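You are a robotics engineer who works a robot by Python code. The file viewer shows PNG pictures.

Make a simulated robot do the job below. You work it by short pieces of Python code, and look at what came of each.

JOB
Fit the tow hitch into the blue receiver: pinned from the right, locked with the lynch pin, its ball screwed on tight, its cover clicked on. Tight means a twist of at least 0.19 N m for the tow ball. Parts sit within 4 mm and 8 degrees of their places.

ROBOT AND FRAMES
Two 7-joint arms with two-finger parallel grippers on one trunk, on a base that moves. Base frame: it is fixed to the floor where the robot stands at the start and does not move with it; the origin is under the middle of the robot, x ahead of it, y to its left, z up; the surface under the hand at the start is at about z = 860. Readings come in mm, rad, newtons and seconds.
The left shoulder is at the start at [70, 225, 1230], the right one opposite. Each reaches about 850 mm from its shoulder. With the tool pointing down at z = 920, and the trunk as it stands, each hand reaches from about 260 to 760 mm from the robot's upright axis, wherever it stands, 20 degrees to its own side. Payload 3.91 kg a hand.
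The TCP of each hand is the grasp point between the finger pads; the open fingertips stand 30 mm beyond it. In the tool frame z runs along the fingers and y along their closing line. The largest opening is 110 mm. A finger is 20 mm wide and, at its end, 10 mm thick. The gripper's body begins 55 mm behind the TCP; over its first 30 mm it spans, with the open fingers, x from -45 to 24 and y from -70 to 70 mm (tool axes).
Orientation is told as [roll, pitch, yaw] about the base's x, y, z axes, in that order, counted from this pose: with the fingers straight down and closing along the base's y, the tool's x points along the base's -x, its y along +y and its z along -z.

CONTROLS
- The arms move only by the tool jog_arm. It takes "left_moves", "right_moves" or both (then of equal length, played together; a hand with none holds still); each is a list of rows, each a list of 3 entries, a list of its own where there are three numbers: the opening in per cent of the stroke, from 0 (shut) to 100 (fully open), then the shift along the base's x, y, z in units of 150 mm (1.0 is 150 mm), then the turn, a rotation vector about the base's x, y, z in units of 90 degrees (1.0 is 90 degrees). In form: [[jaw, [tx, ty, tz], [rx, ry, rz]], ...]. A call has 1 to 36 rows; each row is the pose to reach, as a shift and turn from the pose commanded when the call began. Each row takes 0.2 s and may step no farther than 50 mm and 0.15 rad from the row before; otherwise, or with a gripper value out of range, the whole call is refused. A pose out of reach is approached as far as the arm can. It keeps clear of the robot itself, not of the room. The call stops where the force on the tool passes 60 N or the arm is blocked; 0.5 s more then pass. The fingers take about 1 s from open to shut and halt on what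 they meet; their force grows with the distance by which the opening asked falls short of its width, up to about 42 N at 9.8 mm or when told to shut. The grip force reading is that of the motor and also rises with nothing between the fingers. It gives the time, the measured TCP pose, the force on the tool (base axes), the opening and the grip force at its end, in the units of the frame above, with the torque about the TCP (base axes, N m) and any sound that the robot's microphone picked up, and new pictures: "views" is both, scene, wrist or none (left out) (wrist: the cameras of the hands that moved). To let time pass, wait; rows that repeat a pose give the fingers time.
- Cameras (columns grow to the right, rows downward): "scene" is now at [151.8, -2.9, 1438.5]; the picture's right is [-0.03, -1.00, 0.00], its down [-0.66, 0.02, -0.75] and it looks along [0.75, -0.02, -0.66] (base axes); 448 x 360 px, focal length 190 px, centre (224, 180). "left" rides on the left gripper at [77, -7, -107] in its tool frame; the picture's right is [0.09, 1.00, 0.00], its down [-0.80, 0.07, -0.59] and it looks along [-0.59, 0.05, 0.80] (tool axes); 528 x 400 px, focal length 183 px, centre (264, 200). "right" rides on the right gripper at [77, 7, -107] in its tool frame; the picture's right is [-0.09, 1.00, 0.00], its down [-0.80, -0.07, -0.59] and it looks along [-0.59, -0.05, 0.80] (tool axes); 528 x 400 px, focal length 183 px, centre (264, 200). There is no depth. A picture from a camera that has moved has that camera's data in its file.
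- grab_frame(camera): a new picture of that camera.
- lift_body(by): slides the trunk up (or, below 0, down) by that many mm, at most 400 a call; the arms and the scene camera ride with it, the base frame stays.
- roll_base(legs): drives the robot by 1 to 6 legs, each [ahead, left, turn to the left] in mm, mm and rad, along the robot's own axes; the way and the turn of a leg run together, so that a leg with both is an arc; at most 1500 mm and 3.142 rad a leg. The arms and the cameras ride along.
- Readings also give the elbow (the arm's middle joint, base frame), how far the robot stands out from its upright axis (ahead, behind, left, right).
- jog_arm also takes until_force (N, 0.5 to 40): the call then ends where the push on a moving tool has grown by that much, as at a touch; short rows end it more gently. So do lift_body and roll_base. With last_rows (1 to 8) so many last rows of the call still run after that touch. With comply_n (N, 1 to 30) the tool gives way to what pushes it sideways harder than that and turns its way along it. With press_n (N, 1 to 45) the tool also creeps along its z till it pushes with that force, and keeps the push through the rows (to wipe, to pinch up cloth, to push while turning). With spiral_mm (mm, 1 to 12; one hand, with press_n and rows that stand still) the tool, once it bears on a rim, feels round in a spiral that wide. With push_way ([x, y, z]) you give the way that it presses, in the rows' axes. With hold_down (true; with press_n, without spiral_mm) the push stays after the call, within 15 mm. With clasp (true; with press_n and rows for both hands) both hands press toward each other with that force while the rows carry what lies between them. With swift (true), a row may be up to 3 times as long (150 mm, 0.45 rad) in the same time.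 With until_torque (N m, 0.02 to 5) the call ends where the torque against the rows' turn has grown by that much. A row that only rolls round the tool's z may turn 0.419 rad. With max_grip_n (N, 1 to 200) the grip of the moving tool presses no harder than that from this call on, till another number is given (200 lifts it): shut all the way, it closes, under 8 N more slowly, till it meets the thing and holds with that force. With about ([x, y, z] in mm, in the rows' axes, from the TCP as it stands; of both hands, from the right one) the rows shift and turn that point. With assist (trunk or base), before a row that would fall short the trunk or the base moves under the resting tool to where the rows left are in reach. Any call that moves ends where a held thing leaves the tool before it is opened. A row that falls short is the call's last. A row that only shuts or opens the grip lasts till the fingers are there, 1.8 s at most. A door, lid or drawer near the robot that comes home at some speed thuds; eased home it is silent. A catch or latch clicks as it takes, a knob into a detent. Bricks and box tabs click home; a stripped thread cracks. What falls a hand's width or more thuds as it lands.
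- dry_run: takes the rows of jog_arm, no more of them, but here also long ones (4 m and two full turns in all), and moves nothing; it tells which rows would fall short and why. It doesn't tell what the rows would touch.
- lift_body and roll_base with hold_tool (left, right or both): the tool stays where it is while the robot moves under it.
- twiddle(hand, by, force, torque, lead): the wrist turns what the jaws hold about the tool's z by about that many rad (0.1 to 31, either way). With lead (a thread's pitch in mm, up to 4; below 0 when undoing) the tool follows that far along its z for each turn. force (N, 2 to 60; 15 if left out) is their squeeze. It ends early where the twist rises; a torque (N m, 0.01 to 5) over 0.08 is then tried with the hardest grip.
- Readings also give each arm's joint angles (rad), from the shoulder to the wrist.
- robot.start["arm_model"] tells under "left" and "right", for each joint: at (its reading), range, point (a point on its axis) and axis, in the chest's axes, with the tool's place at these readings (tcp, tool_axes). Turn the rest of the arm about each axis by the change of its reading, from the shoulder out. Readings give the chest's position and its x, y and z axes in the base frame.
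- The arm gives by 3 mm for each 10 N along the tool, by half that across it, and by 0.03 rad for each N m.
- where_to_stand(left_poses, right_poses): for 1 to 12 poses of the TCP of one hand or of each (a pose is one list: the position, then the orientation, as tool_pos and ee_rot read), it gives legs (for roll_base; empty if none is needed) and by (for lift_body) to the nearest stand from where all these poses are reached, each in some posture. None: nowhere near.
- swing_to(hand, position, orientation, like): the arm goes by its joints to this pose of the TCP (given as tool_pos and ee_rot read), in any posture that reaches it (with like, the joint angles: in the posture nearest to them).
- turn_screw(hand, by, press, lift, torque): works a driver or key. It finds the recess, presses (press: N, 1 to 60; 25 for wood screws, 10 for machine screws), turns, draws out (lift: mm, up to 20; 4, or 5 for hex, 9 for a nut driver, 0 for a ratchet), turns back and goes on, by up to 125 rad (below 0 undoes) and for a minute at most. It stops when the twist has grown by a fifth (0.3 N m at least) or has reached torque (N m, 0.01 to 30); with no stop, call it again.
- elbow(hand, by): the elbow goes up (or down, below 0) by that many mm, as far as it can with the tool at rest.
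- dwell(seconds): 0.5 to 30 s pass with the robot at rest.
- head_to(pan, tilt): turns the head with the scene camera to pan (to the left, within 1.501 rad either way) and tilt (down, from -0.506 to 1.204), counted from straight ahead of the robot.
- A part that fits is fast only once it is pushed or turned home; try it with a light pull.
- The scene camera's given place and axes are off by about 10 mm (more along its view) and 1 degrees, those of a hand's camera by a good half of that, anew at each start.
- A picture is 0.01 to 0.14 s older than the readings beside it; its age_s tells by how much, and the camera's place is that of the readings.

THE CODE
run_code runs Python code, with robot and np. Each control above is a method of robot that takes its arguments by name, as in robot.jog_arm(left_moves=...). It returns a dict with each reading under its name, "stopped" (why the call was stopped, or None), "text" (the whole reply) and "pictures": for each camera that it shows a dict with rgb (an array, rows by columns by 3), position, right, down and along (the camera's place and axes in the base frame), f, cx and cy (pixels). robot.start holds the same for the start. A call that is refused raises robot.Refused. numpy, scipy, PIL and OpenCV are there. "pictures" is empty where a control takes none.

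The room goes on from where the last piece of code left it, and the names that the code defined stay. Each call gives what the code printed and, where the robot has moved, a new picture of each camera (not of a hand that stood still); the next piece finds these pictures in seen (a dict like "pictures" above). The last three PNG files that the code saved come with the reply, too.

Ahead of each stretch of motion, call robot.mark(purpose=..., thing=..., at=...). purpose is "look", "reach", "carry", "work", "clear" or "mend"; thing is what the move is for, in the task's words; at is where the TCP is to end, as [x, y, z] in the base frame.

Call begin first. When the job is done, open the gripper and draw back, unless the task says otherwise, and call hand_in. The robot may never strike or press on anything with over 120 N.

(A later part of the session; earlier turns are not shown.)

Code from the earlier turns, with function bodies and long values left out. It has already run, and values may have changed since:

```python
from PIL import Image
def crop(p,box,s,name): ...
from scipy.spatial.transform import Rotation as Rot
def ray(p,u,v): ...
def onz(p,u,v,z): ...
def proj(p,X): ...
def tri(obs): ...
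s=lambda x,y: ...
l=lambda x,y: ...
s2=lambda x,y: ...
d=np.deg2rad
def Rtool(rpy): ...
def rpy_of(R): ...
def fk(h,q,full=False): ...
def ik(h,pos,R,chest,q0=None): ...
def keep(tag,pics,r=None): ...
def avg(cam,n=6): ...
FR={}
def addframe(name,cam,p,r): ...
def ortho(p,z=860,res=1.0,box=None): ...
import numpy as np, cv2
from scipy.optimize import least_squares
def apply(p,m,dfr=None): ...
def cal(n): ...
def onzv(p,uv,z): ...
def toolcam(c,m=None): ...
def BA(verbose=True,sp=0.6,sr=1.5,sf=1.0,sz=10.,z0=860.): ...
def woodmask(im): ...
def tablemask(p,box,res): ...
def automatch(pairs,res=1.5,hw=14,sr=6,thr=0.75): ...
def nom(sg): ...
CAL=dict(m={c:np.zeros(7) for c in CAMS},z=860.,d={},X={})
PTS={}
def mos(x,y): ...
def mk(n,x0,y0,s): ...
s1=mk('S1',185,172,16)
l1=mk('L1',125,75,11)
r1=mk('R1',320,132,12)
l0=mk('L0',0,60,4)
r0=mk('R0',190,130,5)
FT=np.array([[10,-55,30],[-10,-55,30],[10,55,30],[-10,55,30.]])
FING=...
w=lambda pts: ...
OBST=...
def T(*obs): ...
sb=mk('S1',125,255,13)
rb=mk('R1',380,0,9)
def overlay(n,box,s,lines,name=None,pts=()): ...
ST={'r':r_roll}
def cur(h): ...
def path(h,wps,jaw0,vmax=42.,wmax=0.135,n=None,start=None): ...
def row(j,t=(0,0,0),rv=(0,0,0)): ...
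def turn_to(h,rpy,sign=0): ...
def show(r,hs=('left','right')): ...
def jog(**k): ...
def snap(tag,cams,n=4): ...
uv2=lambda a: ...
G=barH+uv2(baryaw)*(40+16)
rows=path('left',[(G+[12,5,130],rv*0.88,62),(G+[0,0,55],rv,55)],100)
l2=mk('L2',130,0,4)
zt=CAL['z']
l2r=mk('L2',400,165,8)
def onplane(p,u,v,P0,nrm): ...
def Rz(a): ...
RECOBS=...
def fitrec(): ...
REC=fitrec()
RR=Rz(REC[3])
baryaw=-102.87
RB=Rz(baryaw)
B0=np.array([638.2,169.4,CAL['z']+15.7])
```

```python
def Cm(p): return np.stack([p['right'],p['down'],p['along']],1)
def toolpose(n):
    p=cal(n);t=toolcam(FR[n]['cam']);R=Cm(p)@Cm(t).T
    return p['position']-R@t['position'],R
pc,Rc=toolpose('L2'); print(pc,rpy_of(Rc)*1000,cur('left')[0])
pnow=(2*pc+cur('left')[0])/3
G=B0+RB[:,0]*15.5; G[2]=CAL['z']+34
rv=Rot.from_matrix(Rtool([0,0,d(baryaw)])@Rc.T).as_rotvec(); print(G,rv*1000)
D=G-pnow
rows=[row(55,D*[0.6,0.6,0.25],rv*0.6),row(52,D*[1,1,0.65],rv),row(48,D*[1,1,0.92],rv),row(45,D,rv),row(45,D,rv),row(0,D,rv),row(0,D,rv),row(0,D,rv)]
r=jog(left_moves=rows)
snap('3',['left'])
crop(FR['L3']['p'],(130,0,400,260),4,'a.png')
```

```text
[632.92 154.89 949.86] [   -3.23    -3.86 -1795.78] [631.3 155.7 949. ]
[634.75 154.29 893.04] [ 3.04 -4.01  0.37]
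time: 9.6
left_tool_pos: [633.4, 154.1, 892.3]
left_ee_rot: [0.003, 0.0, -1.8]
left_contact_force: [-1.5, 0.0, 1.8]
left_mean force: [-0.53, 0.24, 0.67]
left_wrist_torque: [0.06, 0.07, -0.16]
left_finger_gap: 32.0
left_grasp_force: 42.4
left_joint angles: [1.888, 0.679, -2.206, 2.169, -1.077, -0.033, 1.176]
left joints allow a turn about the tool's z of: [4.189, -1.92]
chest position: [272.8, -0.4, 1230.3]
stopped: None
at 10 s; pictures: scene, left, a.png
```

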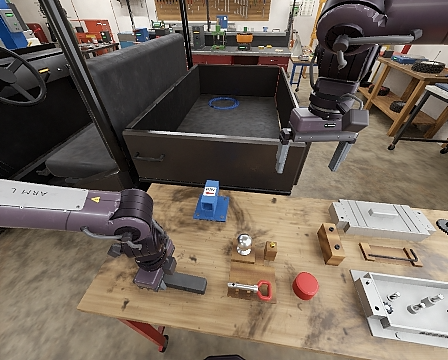

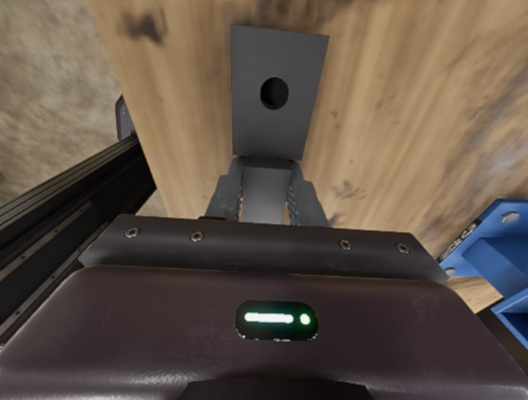

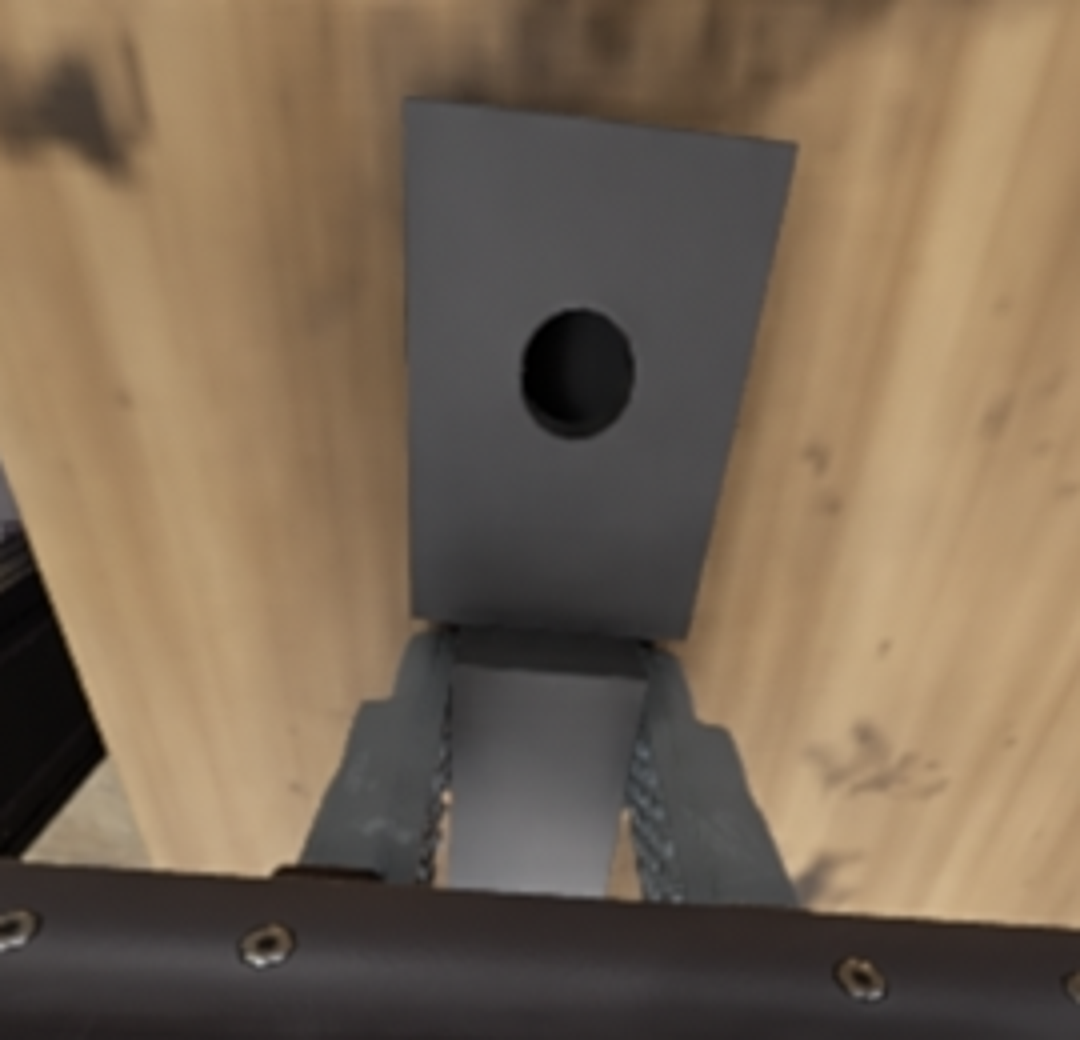

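```python
l3=mk('L3',130,0,4)
automatch([('L3',n) for n in ('L0','L1','R1','S1','L2')]); BA(sz=1.5,verbose=False)
pc,Rc=toolpose('L3'); print(pc,rpy_of(Rc)*1000,cur('left')[0],CAL['z'])
REC=fitrec(); RR=Rz(REC[3])
zt=CAL['z']
for k,uv,z in [('tn',(404,97),16),('tf',(797,144),16),('t2n',(412,617),16),('t2f',(690,639),16),('s0n',(453,666),32),('s0f',(646,679),32),('hole',(578,373),16)]:
    print(k,Rc.T@(onz(cal('L3'),*l3(*uv)[1],zt+z)-pc))
tipT=np.array([-118.0,0,pc[2]-(zt+16)]); print(tipT)
Rgoal=Rtool([0,0,d(REC[3])])
PRE=REC[:3]-RR[:,0]*15-Rgoal@tipT; print(PRE)
rv=Rot.from_matrix(Rgoal@Rc.T).as_rotvec()
rows=path('left',[(pc+[0,0,25],rv*0.02,0),(pc+(PRE-pc)*[0.4,0.5,0.92],rv*0.62,0),(PRE+[0,0,1],rv,0)],0,start=pc,vmax=30)
print(len(rows),robot.dry_run(left_moves=rows)['text'])
robot.mark(purpose='carry',thing='tow hitch',at=(PRE+RR[:,0]*114).tolist())
r=jog(left_moves=rows)
snap('4',['left','right','scene'])
crop(FR['L4']['p'],(130,0,400,260),4,'a.png')
crop(FR['R4']['p'],(320,60,450,200),8,'b.png')
crop(FR['S4']['p'],(165,172,245,262),11,'c.png')
```

```text
{'L3-L0': 4, 'L3-L1': 5, 'L3-R1': 5, 'L3-S1': 4, 'L3-L2': 4}
[634.71 153.73 894.65] [    1.08    -0.03 -1802.72] [633.4 154.1 892.3] 859.1802031286013
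rec [829.27  35.1  944.31  -9.45  21.32  16.13 105.01] 0.4255380609423637
tn [ 84.25 -24.64  19.44]
tf [84.28 24.59 19.49]
t2n [ 17.05 -24.51  19.44]
t2f [17.26 25.4  19.5 ]
s0n [ 16.22 -15.79   3.45]
s0f [16.65 15.54  3.49]
hole [56.94  0.17 19.47]
[-118.      0.     19.47]
[698.08  56.93 963.78]
15 every row is in reach
time: 13.0
left_tool_pos: [697.6, 58.1, 961.9]
left_ee_rot: [0.001, -0.001, -0.161]
left_contact_force: [0.0, 0.2, -1.2]
left_wrist_torque: [0.02, 0.05, -0.02]
left_finger_gap: 0.0
left_grasp_force: 32.5
left_joint angles: [1.892, 0.391, -1.941, 1.88, -1.248, 0.202, 2.876]
left joints allow a turn about the tool's z of: [6.109, -0.175]
chest position: [274.6, -1.0, 1229.0]
stopped in row 15 (left hand): the held thing left the tool; the commanded pose is now the measured one
stopped: stopped in row 15 (left hand): the held thing left the tool; the commanded pose is now the measured one
at 13 s; pictures: scene, left, a.png, b.png, c.png
```

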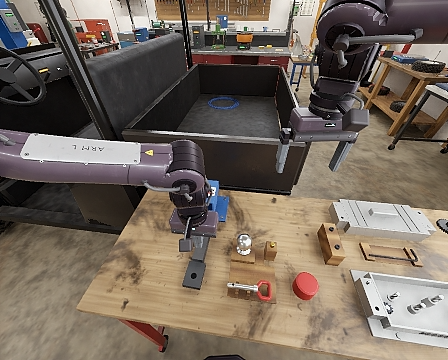

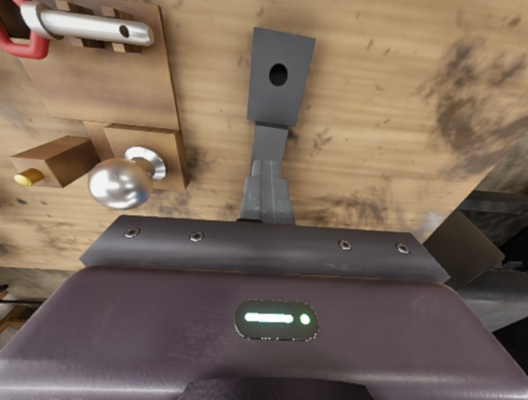

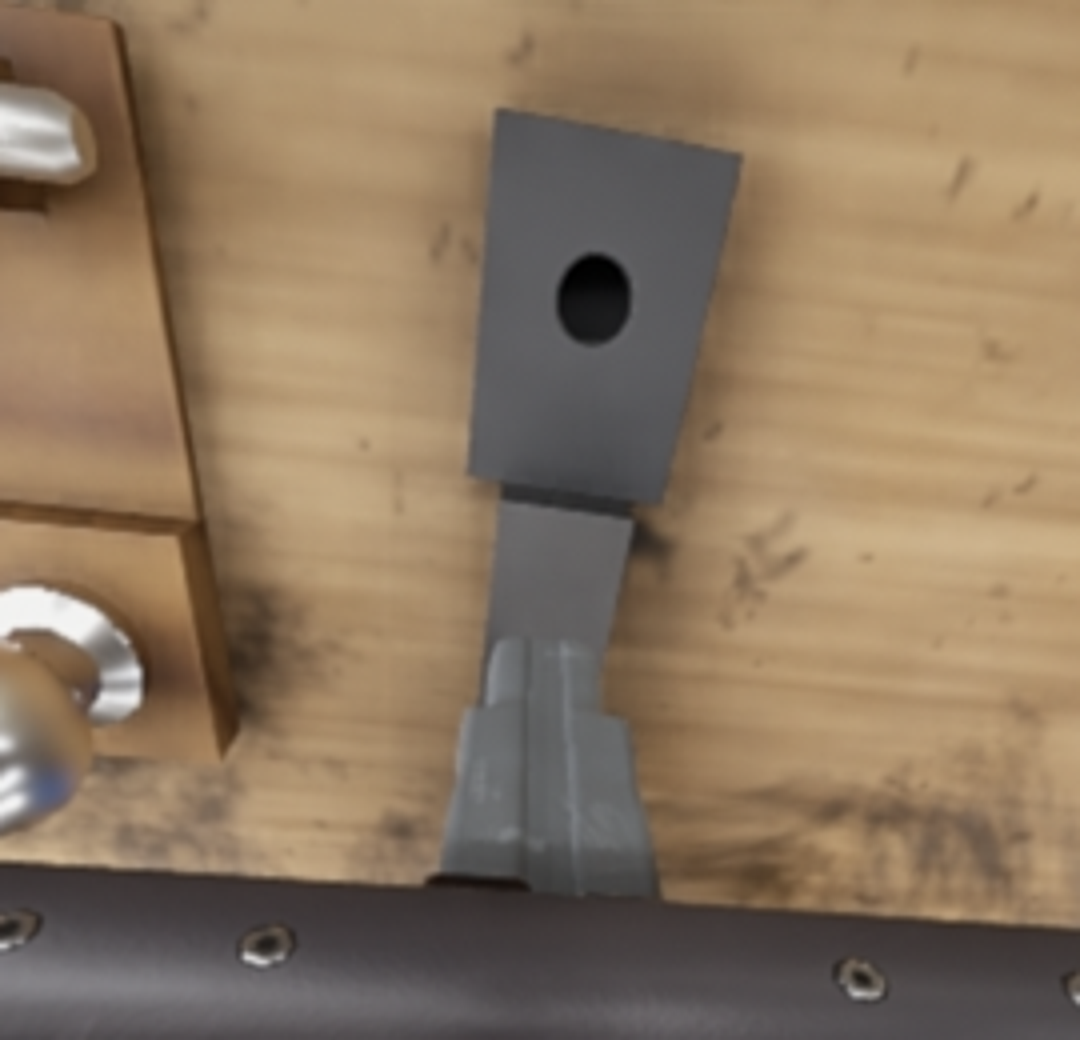

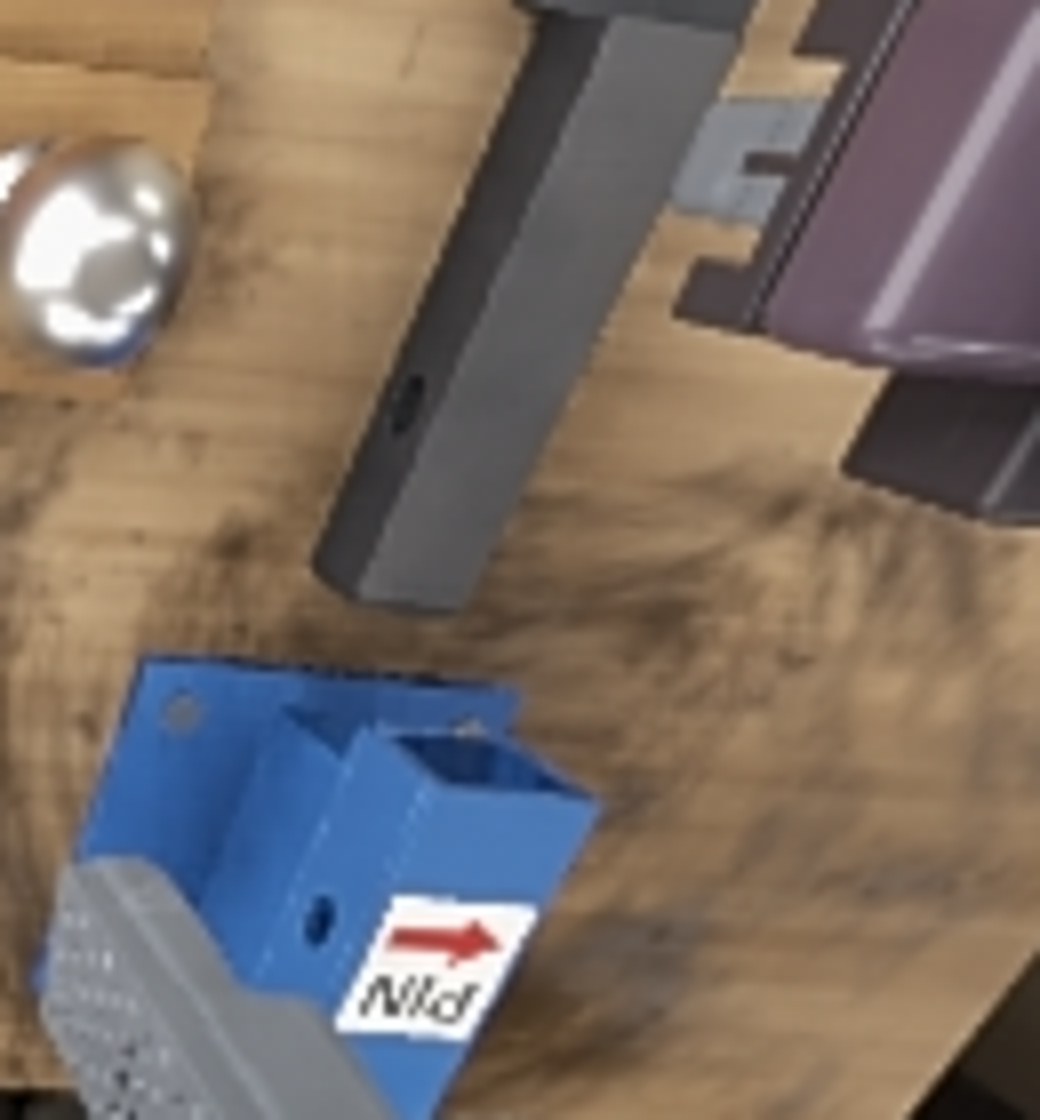

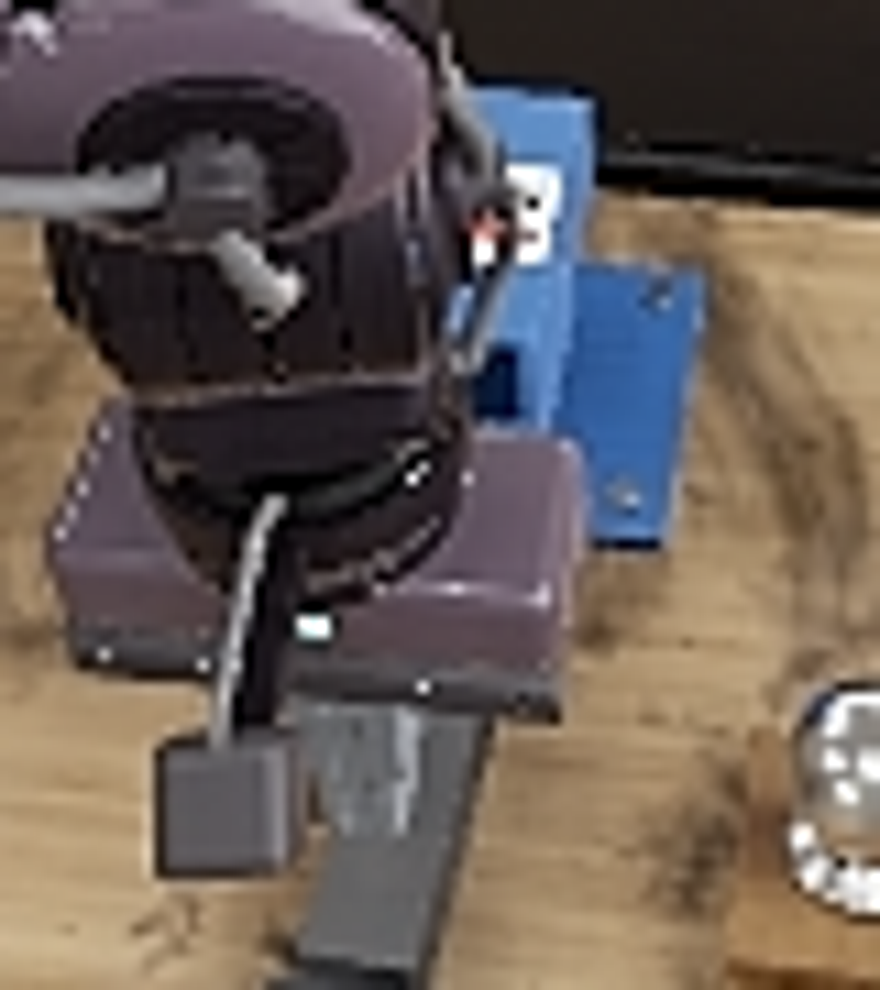

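```python
l4=mk('L4',130,0,4);r4=mk('R4',320,60,8)
S4=FR.pop('S4')
OBST.append(([(590,110),(580,50),(800,5),(812,55)],860,893))
automatch([('L4',n) for n in ('L0','L1','R1','S1','L2','R0')]+[('R4','R1'),('R4','L4')]); BA(sz=1.5)
zt=CAL['z']; print(CAL['d']['L4'],CAL['d']['R4'])
BARP=dict(tn=(-67.8,-24.8,16),tf=(-67.8,24.8,16),t2n=(-0.6,-24.8,16),t2f=(-0.6,24.8,16),s0n=(0,-15.8,31.8),s0f=(0,15.8,31.8),hole=(-40.6,0,16),ph=(84,-15.9,16),c1=(129.5,-15.9,31.8),c2=(129.5,15.9,31.8))
obs=dict(tn=l4(497,108),tf=l4(742,156),t2n=l4(469,473),t2f=l4(661,505),s0n=l4(500,498),s0f=l4(634,519),hole=l4(594,299),ph=r4(408,404),c1=r4(356,595),c2=r4(462,606))
def fitbar(obs,x0,z):
    f=lambda x:np.concatenate([proj(cal(n),np.r_[x[:2],z]+Rz(x[2])@BARP[k])[0]-uv for k,(n,uv) in obs.items()])
    o=least_squares(f,x0); print(o.x,o.fun); return o.x
bx=fitbar(obs,[670,60,-13],zt)
for n in ('L2','L3','L4'):
    pc,Rc=toolpose(n); print(n,pc-FR[n]['r']['left_tool_pos'],(rpy_of(Rc)-FR[n]['r']['left_ee_rot'])*1000)
print(ST['r']['text'])
crop(FR['L4']['p'],(0,0,200,220),5,'a.png')
Image.fromarray(np.hstack([FR['R1']['p']['rgb'][:220,200:],FR['R4']['p']['rgb'][:220,200:]])).resize((1640,550),Image.BICUBIC).save('b.png')
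```

```text
{'L4-L0': 16, 'L4-L1': 15, 'L4-R1': 18, 'L4-S1': 19, 'L4-L2': 6, 'L4-R0': 9, 'R4-R1': 58, 'R4-L4': 7}
scene [  0.92   4.26   3.48 -15.17   6.38   9.25   0.39] +- [1.62 1.31 1.3  1.86 2.4  1.72 0.96]
left [-0.68  3.59  6.71 -3.16 -1.29  0.75 -0.14] +- [0.42 0.51 0.8  1.81 1.62 1.72 0.96]
right [-0.99 -3.38 -7.02 -0.86  4.86 -2.95 -0.21] +- [0.69 0.71 1.13 1.87 1.93 1.77 0.96]
table z 859.1 +- 0.85 {'prior': (22, 0.59), 'fr': (60, 0.36), 'pts': (100, 0.9), 'onz': (4, 0.11), 'fing': (24, 0.49), 'match': (1506, 0.13)}
[ 0.17  0.28 -0.09  0.16  0.05  1.27] [ 0.14 -0.14  0.47  0.47 -1.02  0.01]
[676.96  64.22 -12.47] [-0.39 -0.34  0.66 -0.29 -0.73  0.59  0.29 -0.04 -0.13  0.69 -0.16  0.39  0.38 -0.21 -0.16 -0.15 -0.03 -0.38  0.19  0.15]
L2 [ 1.79 -0.94  0.97] [ 0.13 -0.05 -1.48]
L3 [ 1.27 -0.39  2.39] [-1.9  -0.08 -2.77]
L4 [ 1.1  -1.8   2.51] [-0.77 -2.94 -3.71]
time: 13.0
left_tool_pos: [697.6, 58.1, 961.9]
left_ee_rot: [0.001, -0.001, -0.161]
left_contact_force: [0.0, 0.2, -1.2]
left_wrist_torque: [0.02, 0.05, -0.02]
left_finger_gap: 0.0
left_grasp_force: 32.5
left_joint angles: [1.892, 0.391, -1.941, 1.88, -1.248, 0.202, 2.876]
left_elbow: [613.2, 319.4, 1310.5]
right_tool_pos: [742.0, -200.0, 1196.0]
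right_ee_rot: [0.001, 0.004, -0.003]
right_contact_force: [-0.1, -0.1, 0.3]
right_wrist_torque: [-0.02, -0.02, -0.01]
right_finger_gap: 110.0
right_grasp_force: 0.1
right_joint angles: [2.573, 0.546, -2.225, 1.7, -1.463, 0.798, 2.484]
right_elbow: [492.2, -369.2, 1446.4]
left joints allow a turn about the tool's z of: [6.109, -0.175]
trunk travel left (down, up): [-725.0, 215.0]
robot x, y, heading: [267.5, -0.6, -0.002]
stands out: [525.0, 265.0, 390.0, 447.0]
chest position: [274.6, -1.0, 1229.0]
chest axes: [[1.0, -0.0016, -0.0044], [0.0016, 1.0, 0.0006], [0.0044, -0.0006, 1.0]]
head pan, tilt: [-0.028, 0.719]
stopped in row 15 (left hand): the held thing left the tool; the commanded pose is now the measured one
at 13 s; pictures: a.png, b.png
```

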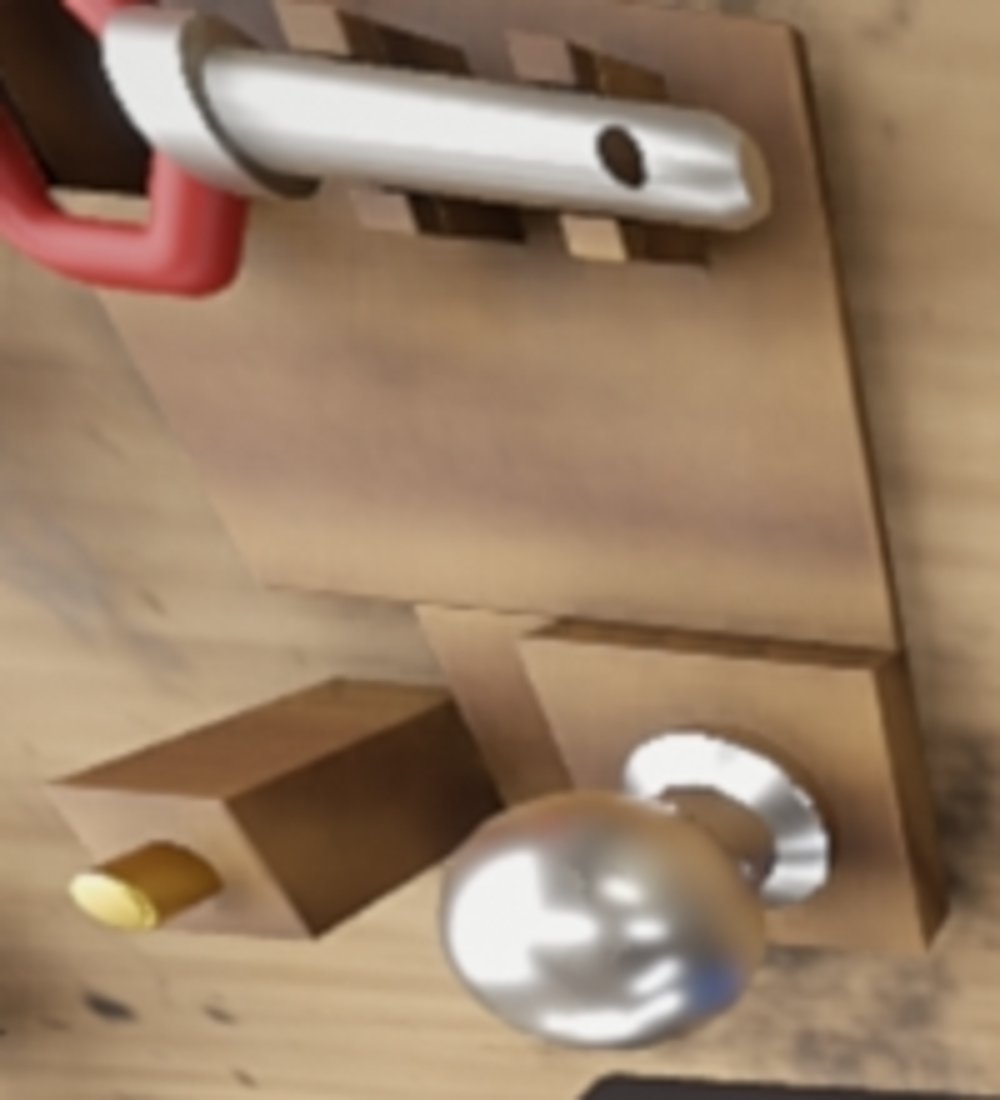

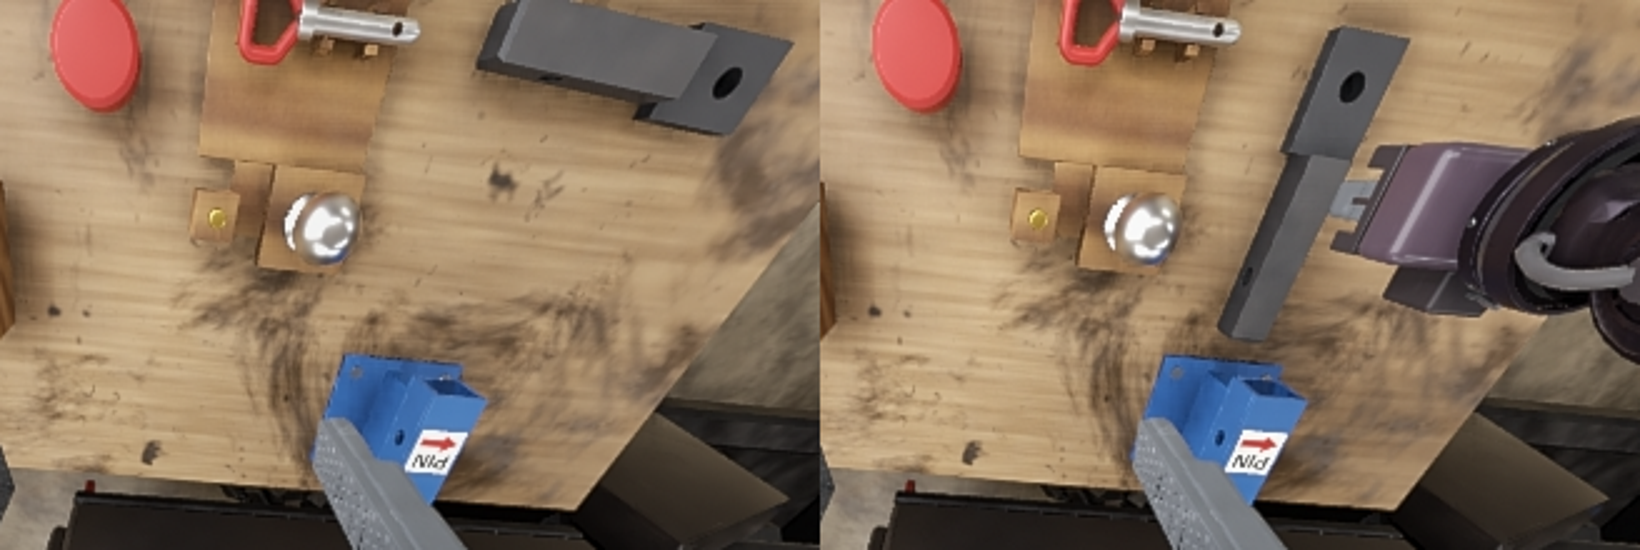

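```python
pc,Rc=toolpose('L4')
RB=Rz(bx[2]); G=np.r_[bx[:2],zt+32.5]+RB[:,0]*39
rv=Rot.from_matrix(Rtool([0,0,d(bx[2])])@Rc.T).as_rotvec(); D=G-pc; print(G,D,rv)
robot.mark(purpose='mend',thing='tow hitch',at=G.tolist())
rows=[row(52,D*[a,a,b],rv*a) for a,b in [(.15,.03),(.4,.1),(.7,.2),(.9,.32),(1,.46),(1,.66),(1,.85),(1,.96),(1,1)]]+[row(0,D,rv),row(0,D,rv),row(0,D,rv)]
r=jog(left_moves=rows)
snap('5',['left'])
if r['stopped'] is None and 30<r['left_finger_gap']<34:
    robot.mark(purpose='carry',thing='tow hitch',at=[800,40,961])
    r=jog(left_moves=[row(0,[0,0,z]) for z in (2,5,9,12,12,12)])
    snap('6',['left','right'])
    Image.fromarray(np.hstack([FR[n]['p']['rgb'][:240,190:350] for n in ('L5','L6')])).resize((1280,960),Image.BICUBIC).save('a.png')
    crop(FR['R6']['p'],(320,0,470,170),6,'b.png')
```

```text
[715.04  55.8  891.6 ] [ 16.35  -0.51 -72.81] [ 0.    0.   -0.05]
time: 16.4
left_tool_pos: [714.7, 57.3, 890.4]
left_ee_rot: [0.001, 0.0, -0.215]
left_contact_force: [-0.1, -0.4, 2.3]
left_mean force: [-0.47, -0.67, 1.99]
left_wrist_torque: [-0.27, 0.02, -0.05]
left_finger_gap: 31.8
left_grasp_force: 42.0
left_joint angles: [1.752, 0.332, -2.044, 1.742, -1.136, 0.096, 2.749]
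left joints allow a turn about the tool's z of: [5.934, -0.349]
chest position: [274.6, -1.5, 1231.4]
stopped: None
time: 17.7
left_tool_pos: [715.1, 56.5, 903.4]
left_ee_rot: [0.001, 0.002, -0.215]
left_contact_force: [0.6, 0.8, -11.1]
left_mean force: [-0.14, -0.25, -10.73]
left_wrist_torque: [0.03, -0.03, 0.0]
left_finger_gap: 31.8
left_grasp_force: 42.3
left_joint angles: [1.773, 0.342, -2.023, 1.761, -1.161, 0.113, 2.756]
left joints allow a turn about the tool's z of: [5.934, -0.349]
chest position: [276.3, -0.8, 1230.0]
stopped: None
at 18 s; pictures: scene, left, a.png, b.png
```

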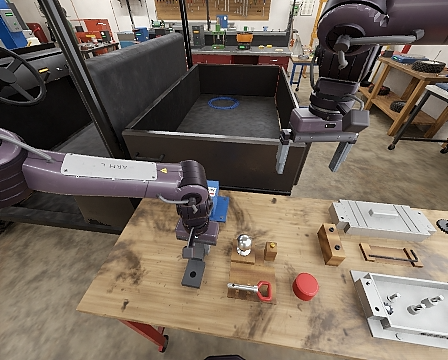

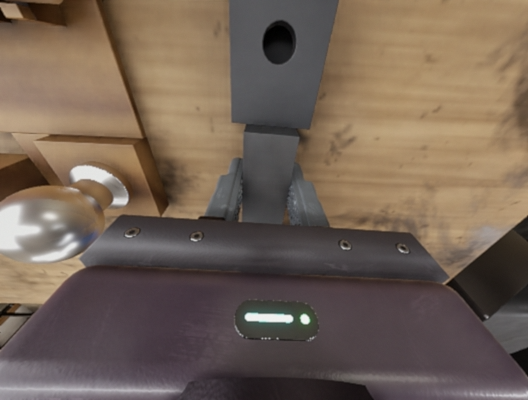

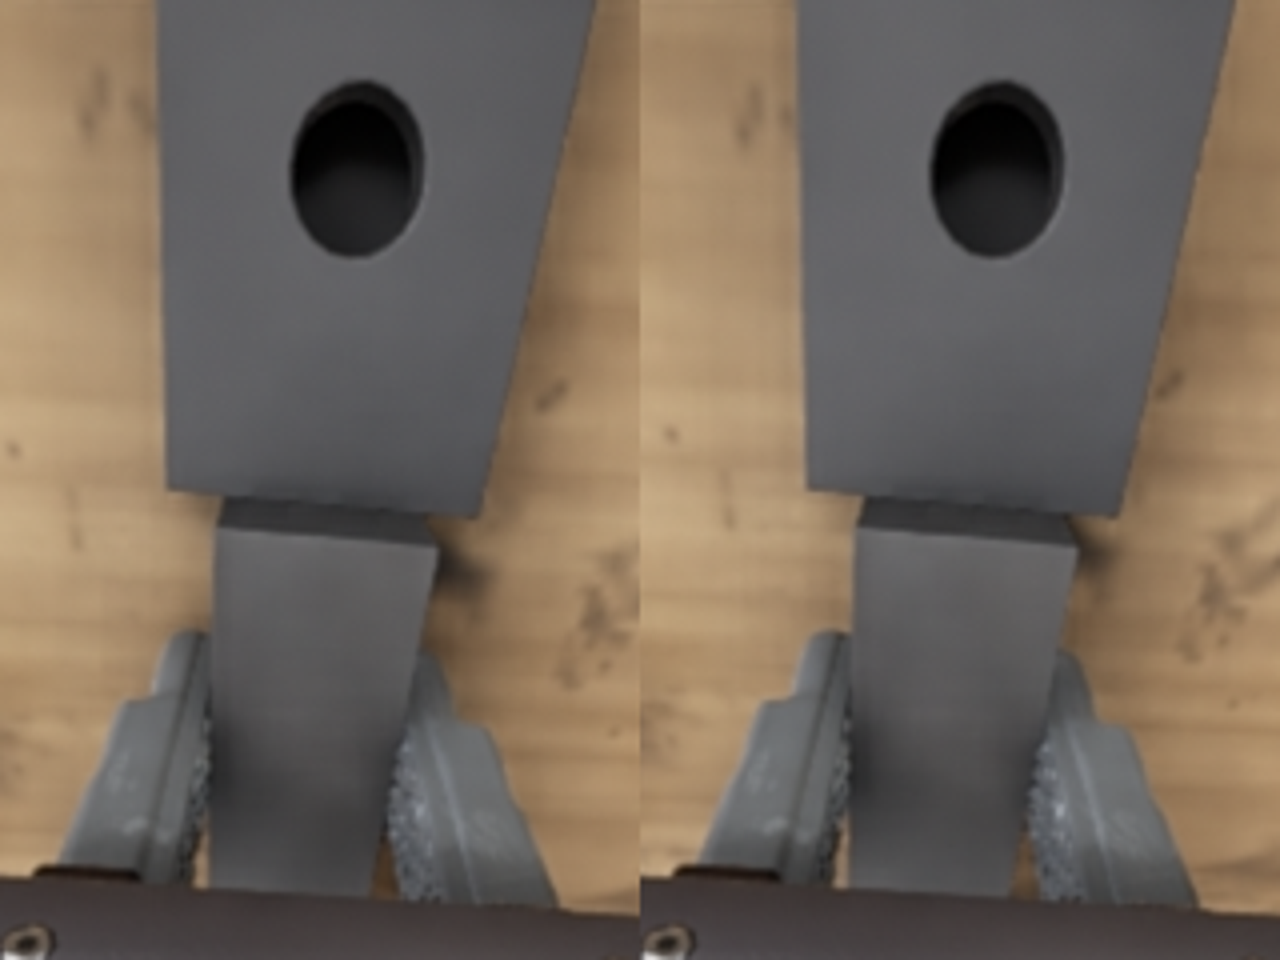

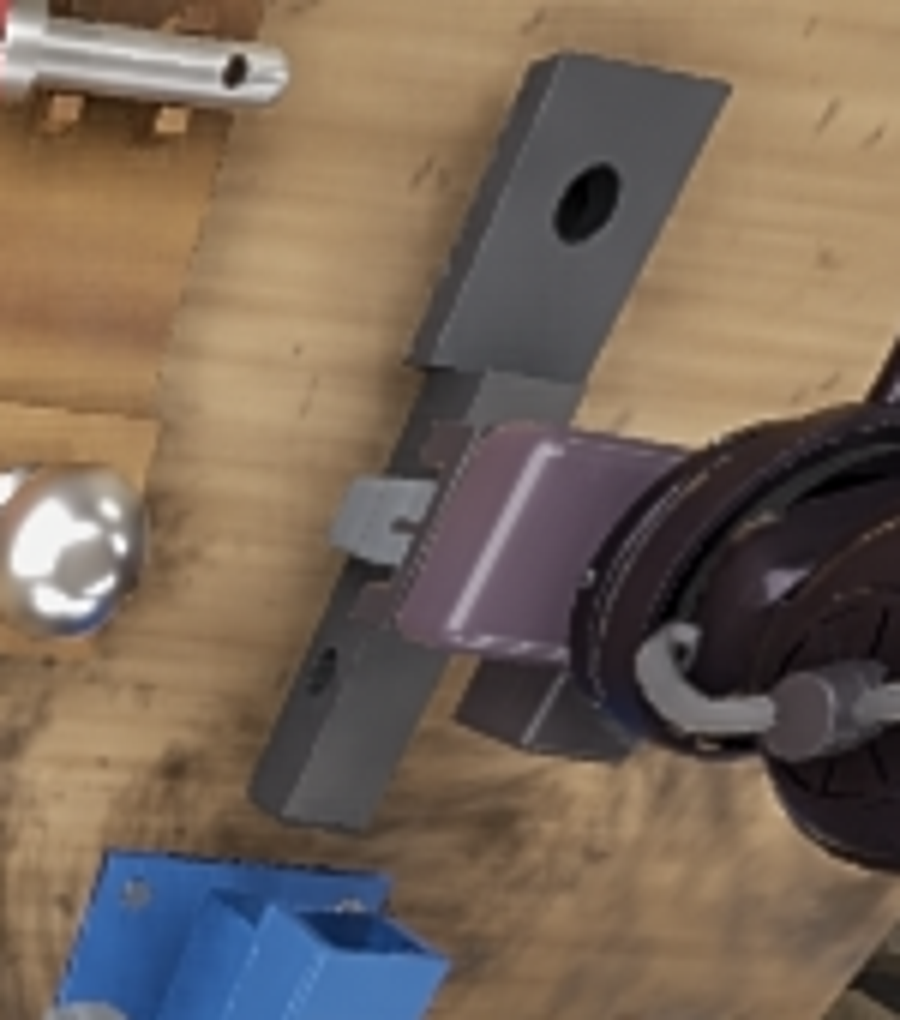

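```python
R6=FR.pop('R6')
automatch([(a,n) for a in ('L5','L6') for n in ('L0','L1','R1','S1','L4')]); BA(sz=1.5,verbose=False)
zt=CAL['z']; REC=fitrec(); RR=Rz(REC[3])
for n in ('L5','L6'):
    pc,Rc=toolpose(n); print(n,pc,rpy_of(Rc)*1000,pc-FR[n]['r']['left_tool_pos'],CAL['d'][n])
l5=mk('L5',190,0,4);pc,Rc=toolpose('L5')
for k,uv,z in [('t2n',(167,489),16),('t2f',(479,518),16),('s0n',(217,526),31.8),('s0f',(438,547),31.8),('hole',(357,168),16),('en',(209,885),31.8),('ef',(368,892),31.8)]:
    print(k,Rc.T@(onz(cal('L5'),*l5(*uv)[1],zt+z)-pc))
tipT=np.array([-94.5,0,pc[2]-(zt+16)]); print(tipT)
pc,Rc=toolpose('L6')
Rgoal=Rtool([0,0,d(REC[3])])
PRE=REC[:3]-RR[:,0]*6-Rgoal@tipT; print(PRE)
rv=Rot.from_matrix(Rgoal@Rc.T).as_rotvec()
rows=path('left',[(pc+(PRE-pc)*[0.3,0.6,0.8],rv*0.8,0),(PRE,rv,0)],0,start=pc,vmax=16)
r=jog(left_moves=rows)
snap('7',['left','right'])
crop(FR['L7']['p'],(130,0,400,260),4,'a.png')
crop(FR['R7']['p'],(330,100,430,190),11,'b.png')
```

```text
{'L5-L0': 4, 'L5-L1': 3, 'L5-R1': 4, 'L5-S1': 4, 'L5-L4': 3, 'L6-L0': 4, 'L6-L1': 5, 'L6-R1': 3, 'L6-S1': 4, 'L6-L4': 4}
rec [829.11  35.04 944.14  -9.49  21.3   16.12 104.93] 0.41897290128008646
L5 [715.3   56.2  891.27] [   1.69    0.08 -217.45] [ 0.6  -1.1   0.87] [-0.13  0.2   0.06  0.2   0.09  0.14]
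L6 [715.61  57.38 903.44] [   0.71    1.35 -218.42] [0.51 0.88 0.04] [ 0.14 -0.38  0.04 -0.2  -0.24 -0.53]
t2n [ 39.29 -24.51  16.12]
t2f [39.26 24.7  16.2 ]
s0n [ 39.08 -15.4    0.34]
s0f [38.92 15.69  0.39]
hole [79.35 -0.37 16.16]
en [-29.02 -15.31   0.33]
ef [-28.19  15.66   0.38]
[-94.5    0.    16.16]
[729.99  51.6  960.3 ]
time: 20.1
left_tool_pos: [728.7, 52.8, 958.7]
left_ee_rot: [0.003, -0.003, -0.167]
left_contact_force: [-0.3, 0.3, -11.3]
left_wrist_torque: [-0.03, -0.02, 0.04]
left_finger_gap: 31.8
left_grasp_force: 41.7
left_joint angles: [1.868, 0.346, -1.948, 1.751, -1.251, 0.218, 2.793]
left joints allow a turn about the tool's z of: [6.109, -0.175]
chest position: [274.7, -0.0, 1230.6]
stopped: None
at 20 s; pictures: scene, left, a.png, b.png
```

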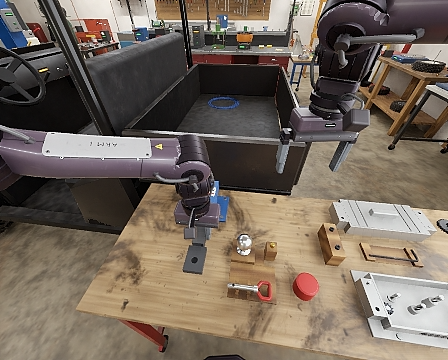

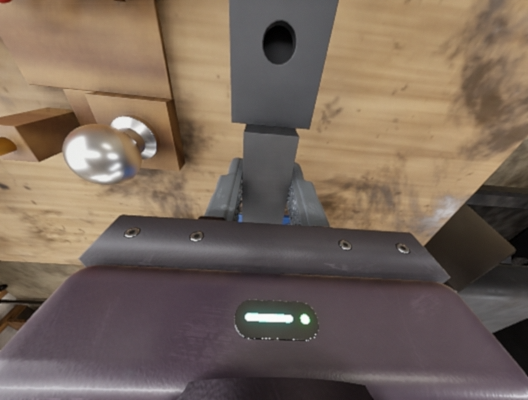

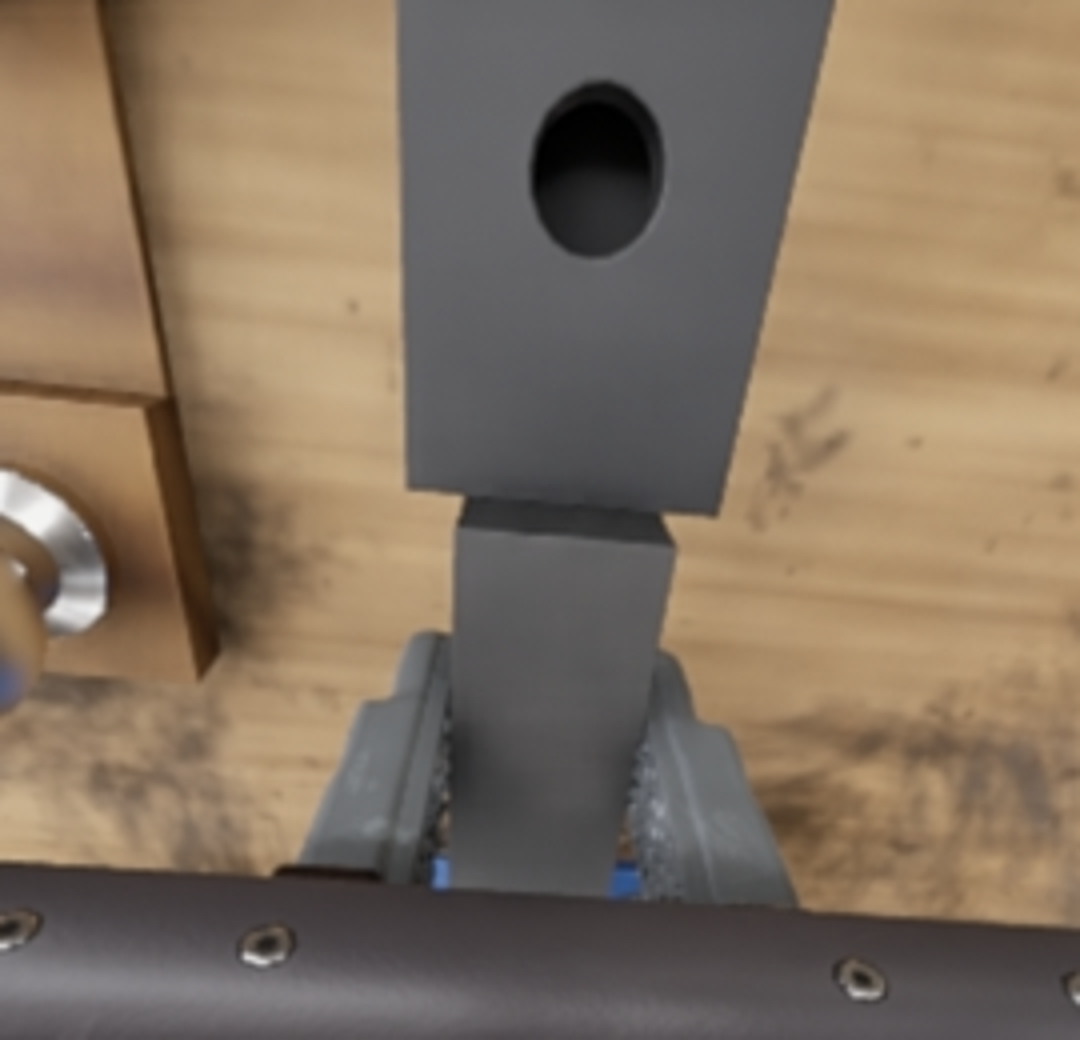

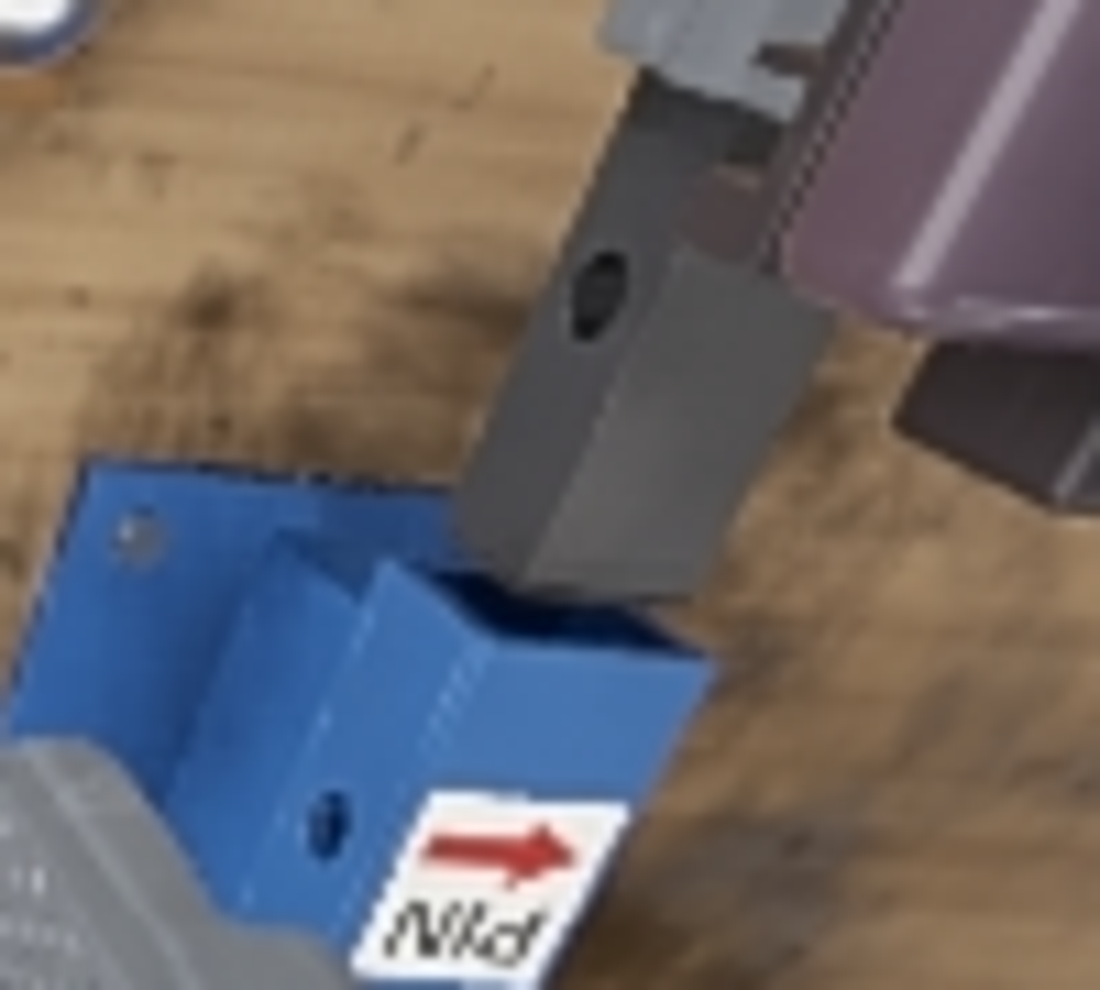

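```python
automatch([('L7',n) for n in ('L0','L1','R1','S1','L4')]+[('R7','R1')]); BA(sz=1.5,verbose=False)
zt=CAL['z']; REC=fitrec(); RR=Rz(REC[3])
pc,Rc=toolpose('L7'); print(pc,rpy_of(Rc)*1000,d(REC[3])*1000)
print('tip in rec',RR.T@(pc+Rc@tipT-REC[:3]),'grip',RR.T@(pc+Rc@(tipT*[0,1,1])-REC[:3]))
sq=lambda a,h:np.array([[a,h,h],[a,-h,h],[a,-h,-h],[a,h,-h],[a,h,h]])
lines=[REC[:3]+sq(0,h)@RR.T for h in REC[4:6]]+[pc+(tipT+sq(4,15.9))@Rc.T]+[pc+(tipT+np.array([[4,a,b],[90,a,b]]))@Rc.T for a,b in ((15.9,-15.9),(-15.9,-15.9),(-15.9,15.9))]
overlay('R7',(330,100,430,190),11,lines,'a.png',pts=[pc+Rc@(tipT+[49.5,-15.9,0]),REC[:3]+RR@[49.6,-21.3,0]]);
```

```text
{'L7-L0': 23, 'L7-L1': 21, 'L7-R1': 26, 'L7-S1': 26, 'L7-L4': 21, 'R7-R1': 43}
rec [828.97  34.94 944.03  -9.52  21.3   16.12 104.88] 0.41534862022023794
[728.58  51.21 960.23] [   1.5    -3.68 -169.73] -166.09073485860523
tip in rec [-7.15 -0.88  0.39] grip [-101.65   -0.53    0.04]
at 20 s; pictures: a.png
```

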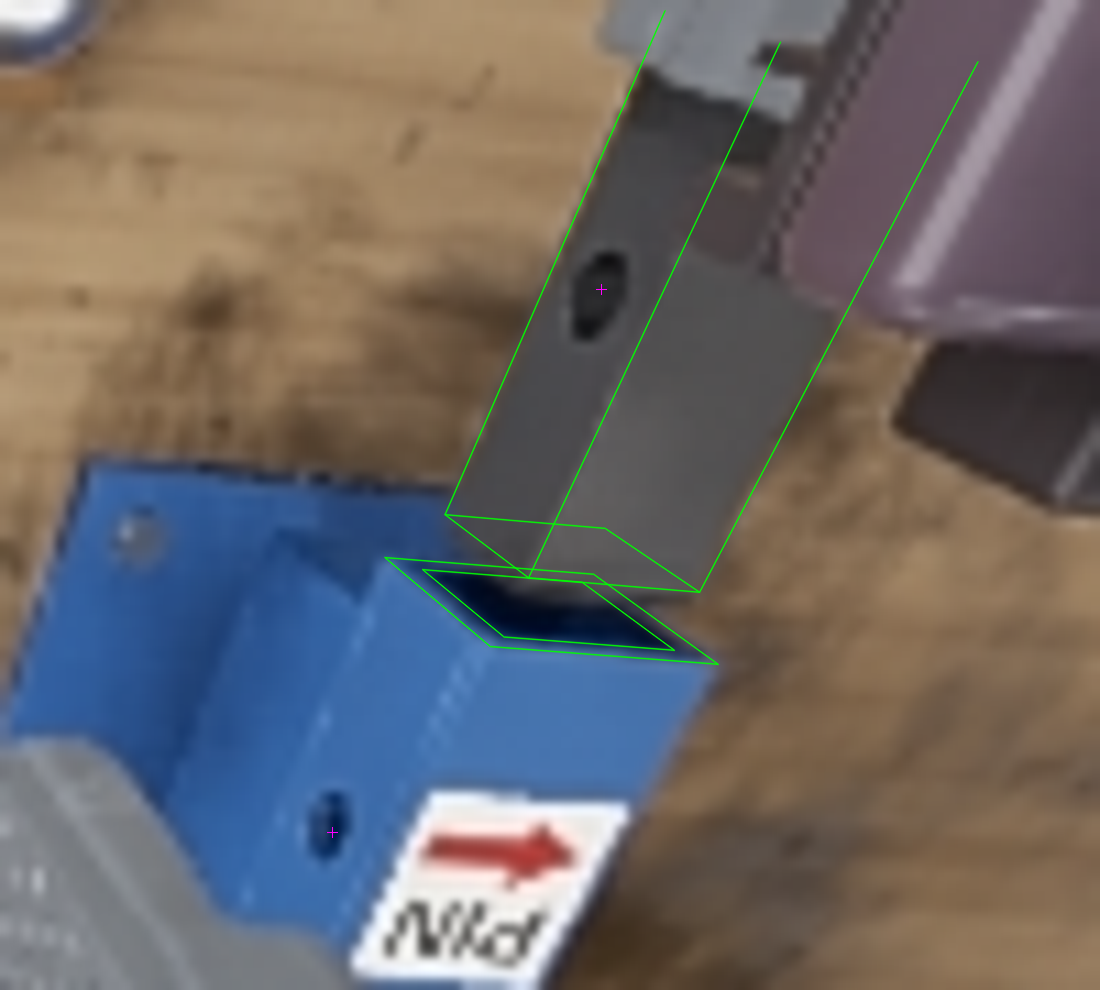

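```python
Rgoal=Rtool([0,0,d(REC[3])]); rv=Rot.from_matrix(Rgoal@Rc.T).as_rotvec()
robot.mark(purpose='work',thing='tow hitch',at=(pc+RR@[85,0.5,0]).tolist())
xs=[2,5,8,11,15,20]+list(range(25,81,5))+[83,85,85,85]
rows=[row(0,RR@[x,0.55,0],rv) for x in xs]
r=jog(left_moves=rows,until_force=14)
snap('8',['left','right'])
print(RR.T@(cur('left')[0]-REC[:3]), RR.T@r['left_contact_force'])
crop(FR['L8']['p'],(130,0,400,260),4,'a.png')
crop(FR['R8']['p'],(330,70,450,190),9,'b.png')
```

```text
time: 25.2
left_tool_pos: [813.3, 38.1, 959.1]
left_ee_rot: [-0.001, 0.008, -0.167]
left_contact_force: [0.0, -1.5, -12.2]
left_mean force: [-0.04, -1.16, -11.5]
left_wrist_torque: [-0.01, -0.02, -0.05]
left_finger_gap: 31.8
left_grasp_force: 41.6
left_joint angles: [1.847, 0.164, -2.023, 1.326, -1.243, 0.363, 2.567]
left joints allow a turn about the tool's z of: [5.934, -0.524]
chest position: [275.6, -0.7, 1228.8]
stopped: None
[-15.98   0.52  15.07] [  0.25  -1.48 -12.2 ]
at 25 s; pictures: scene, left, a.png, b.png
```

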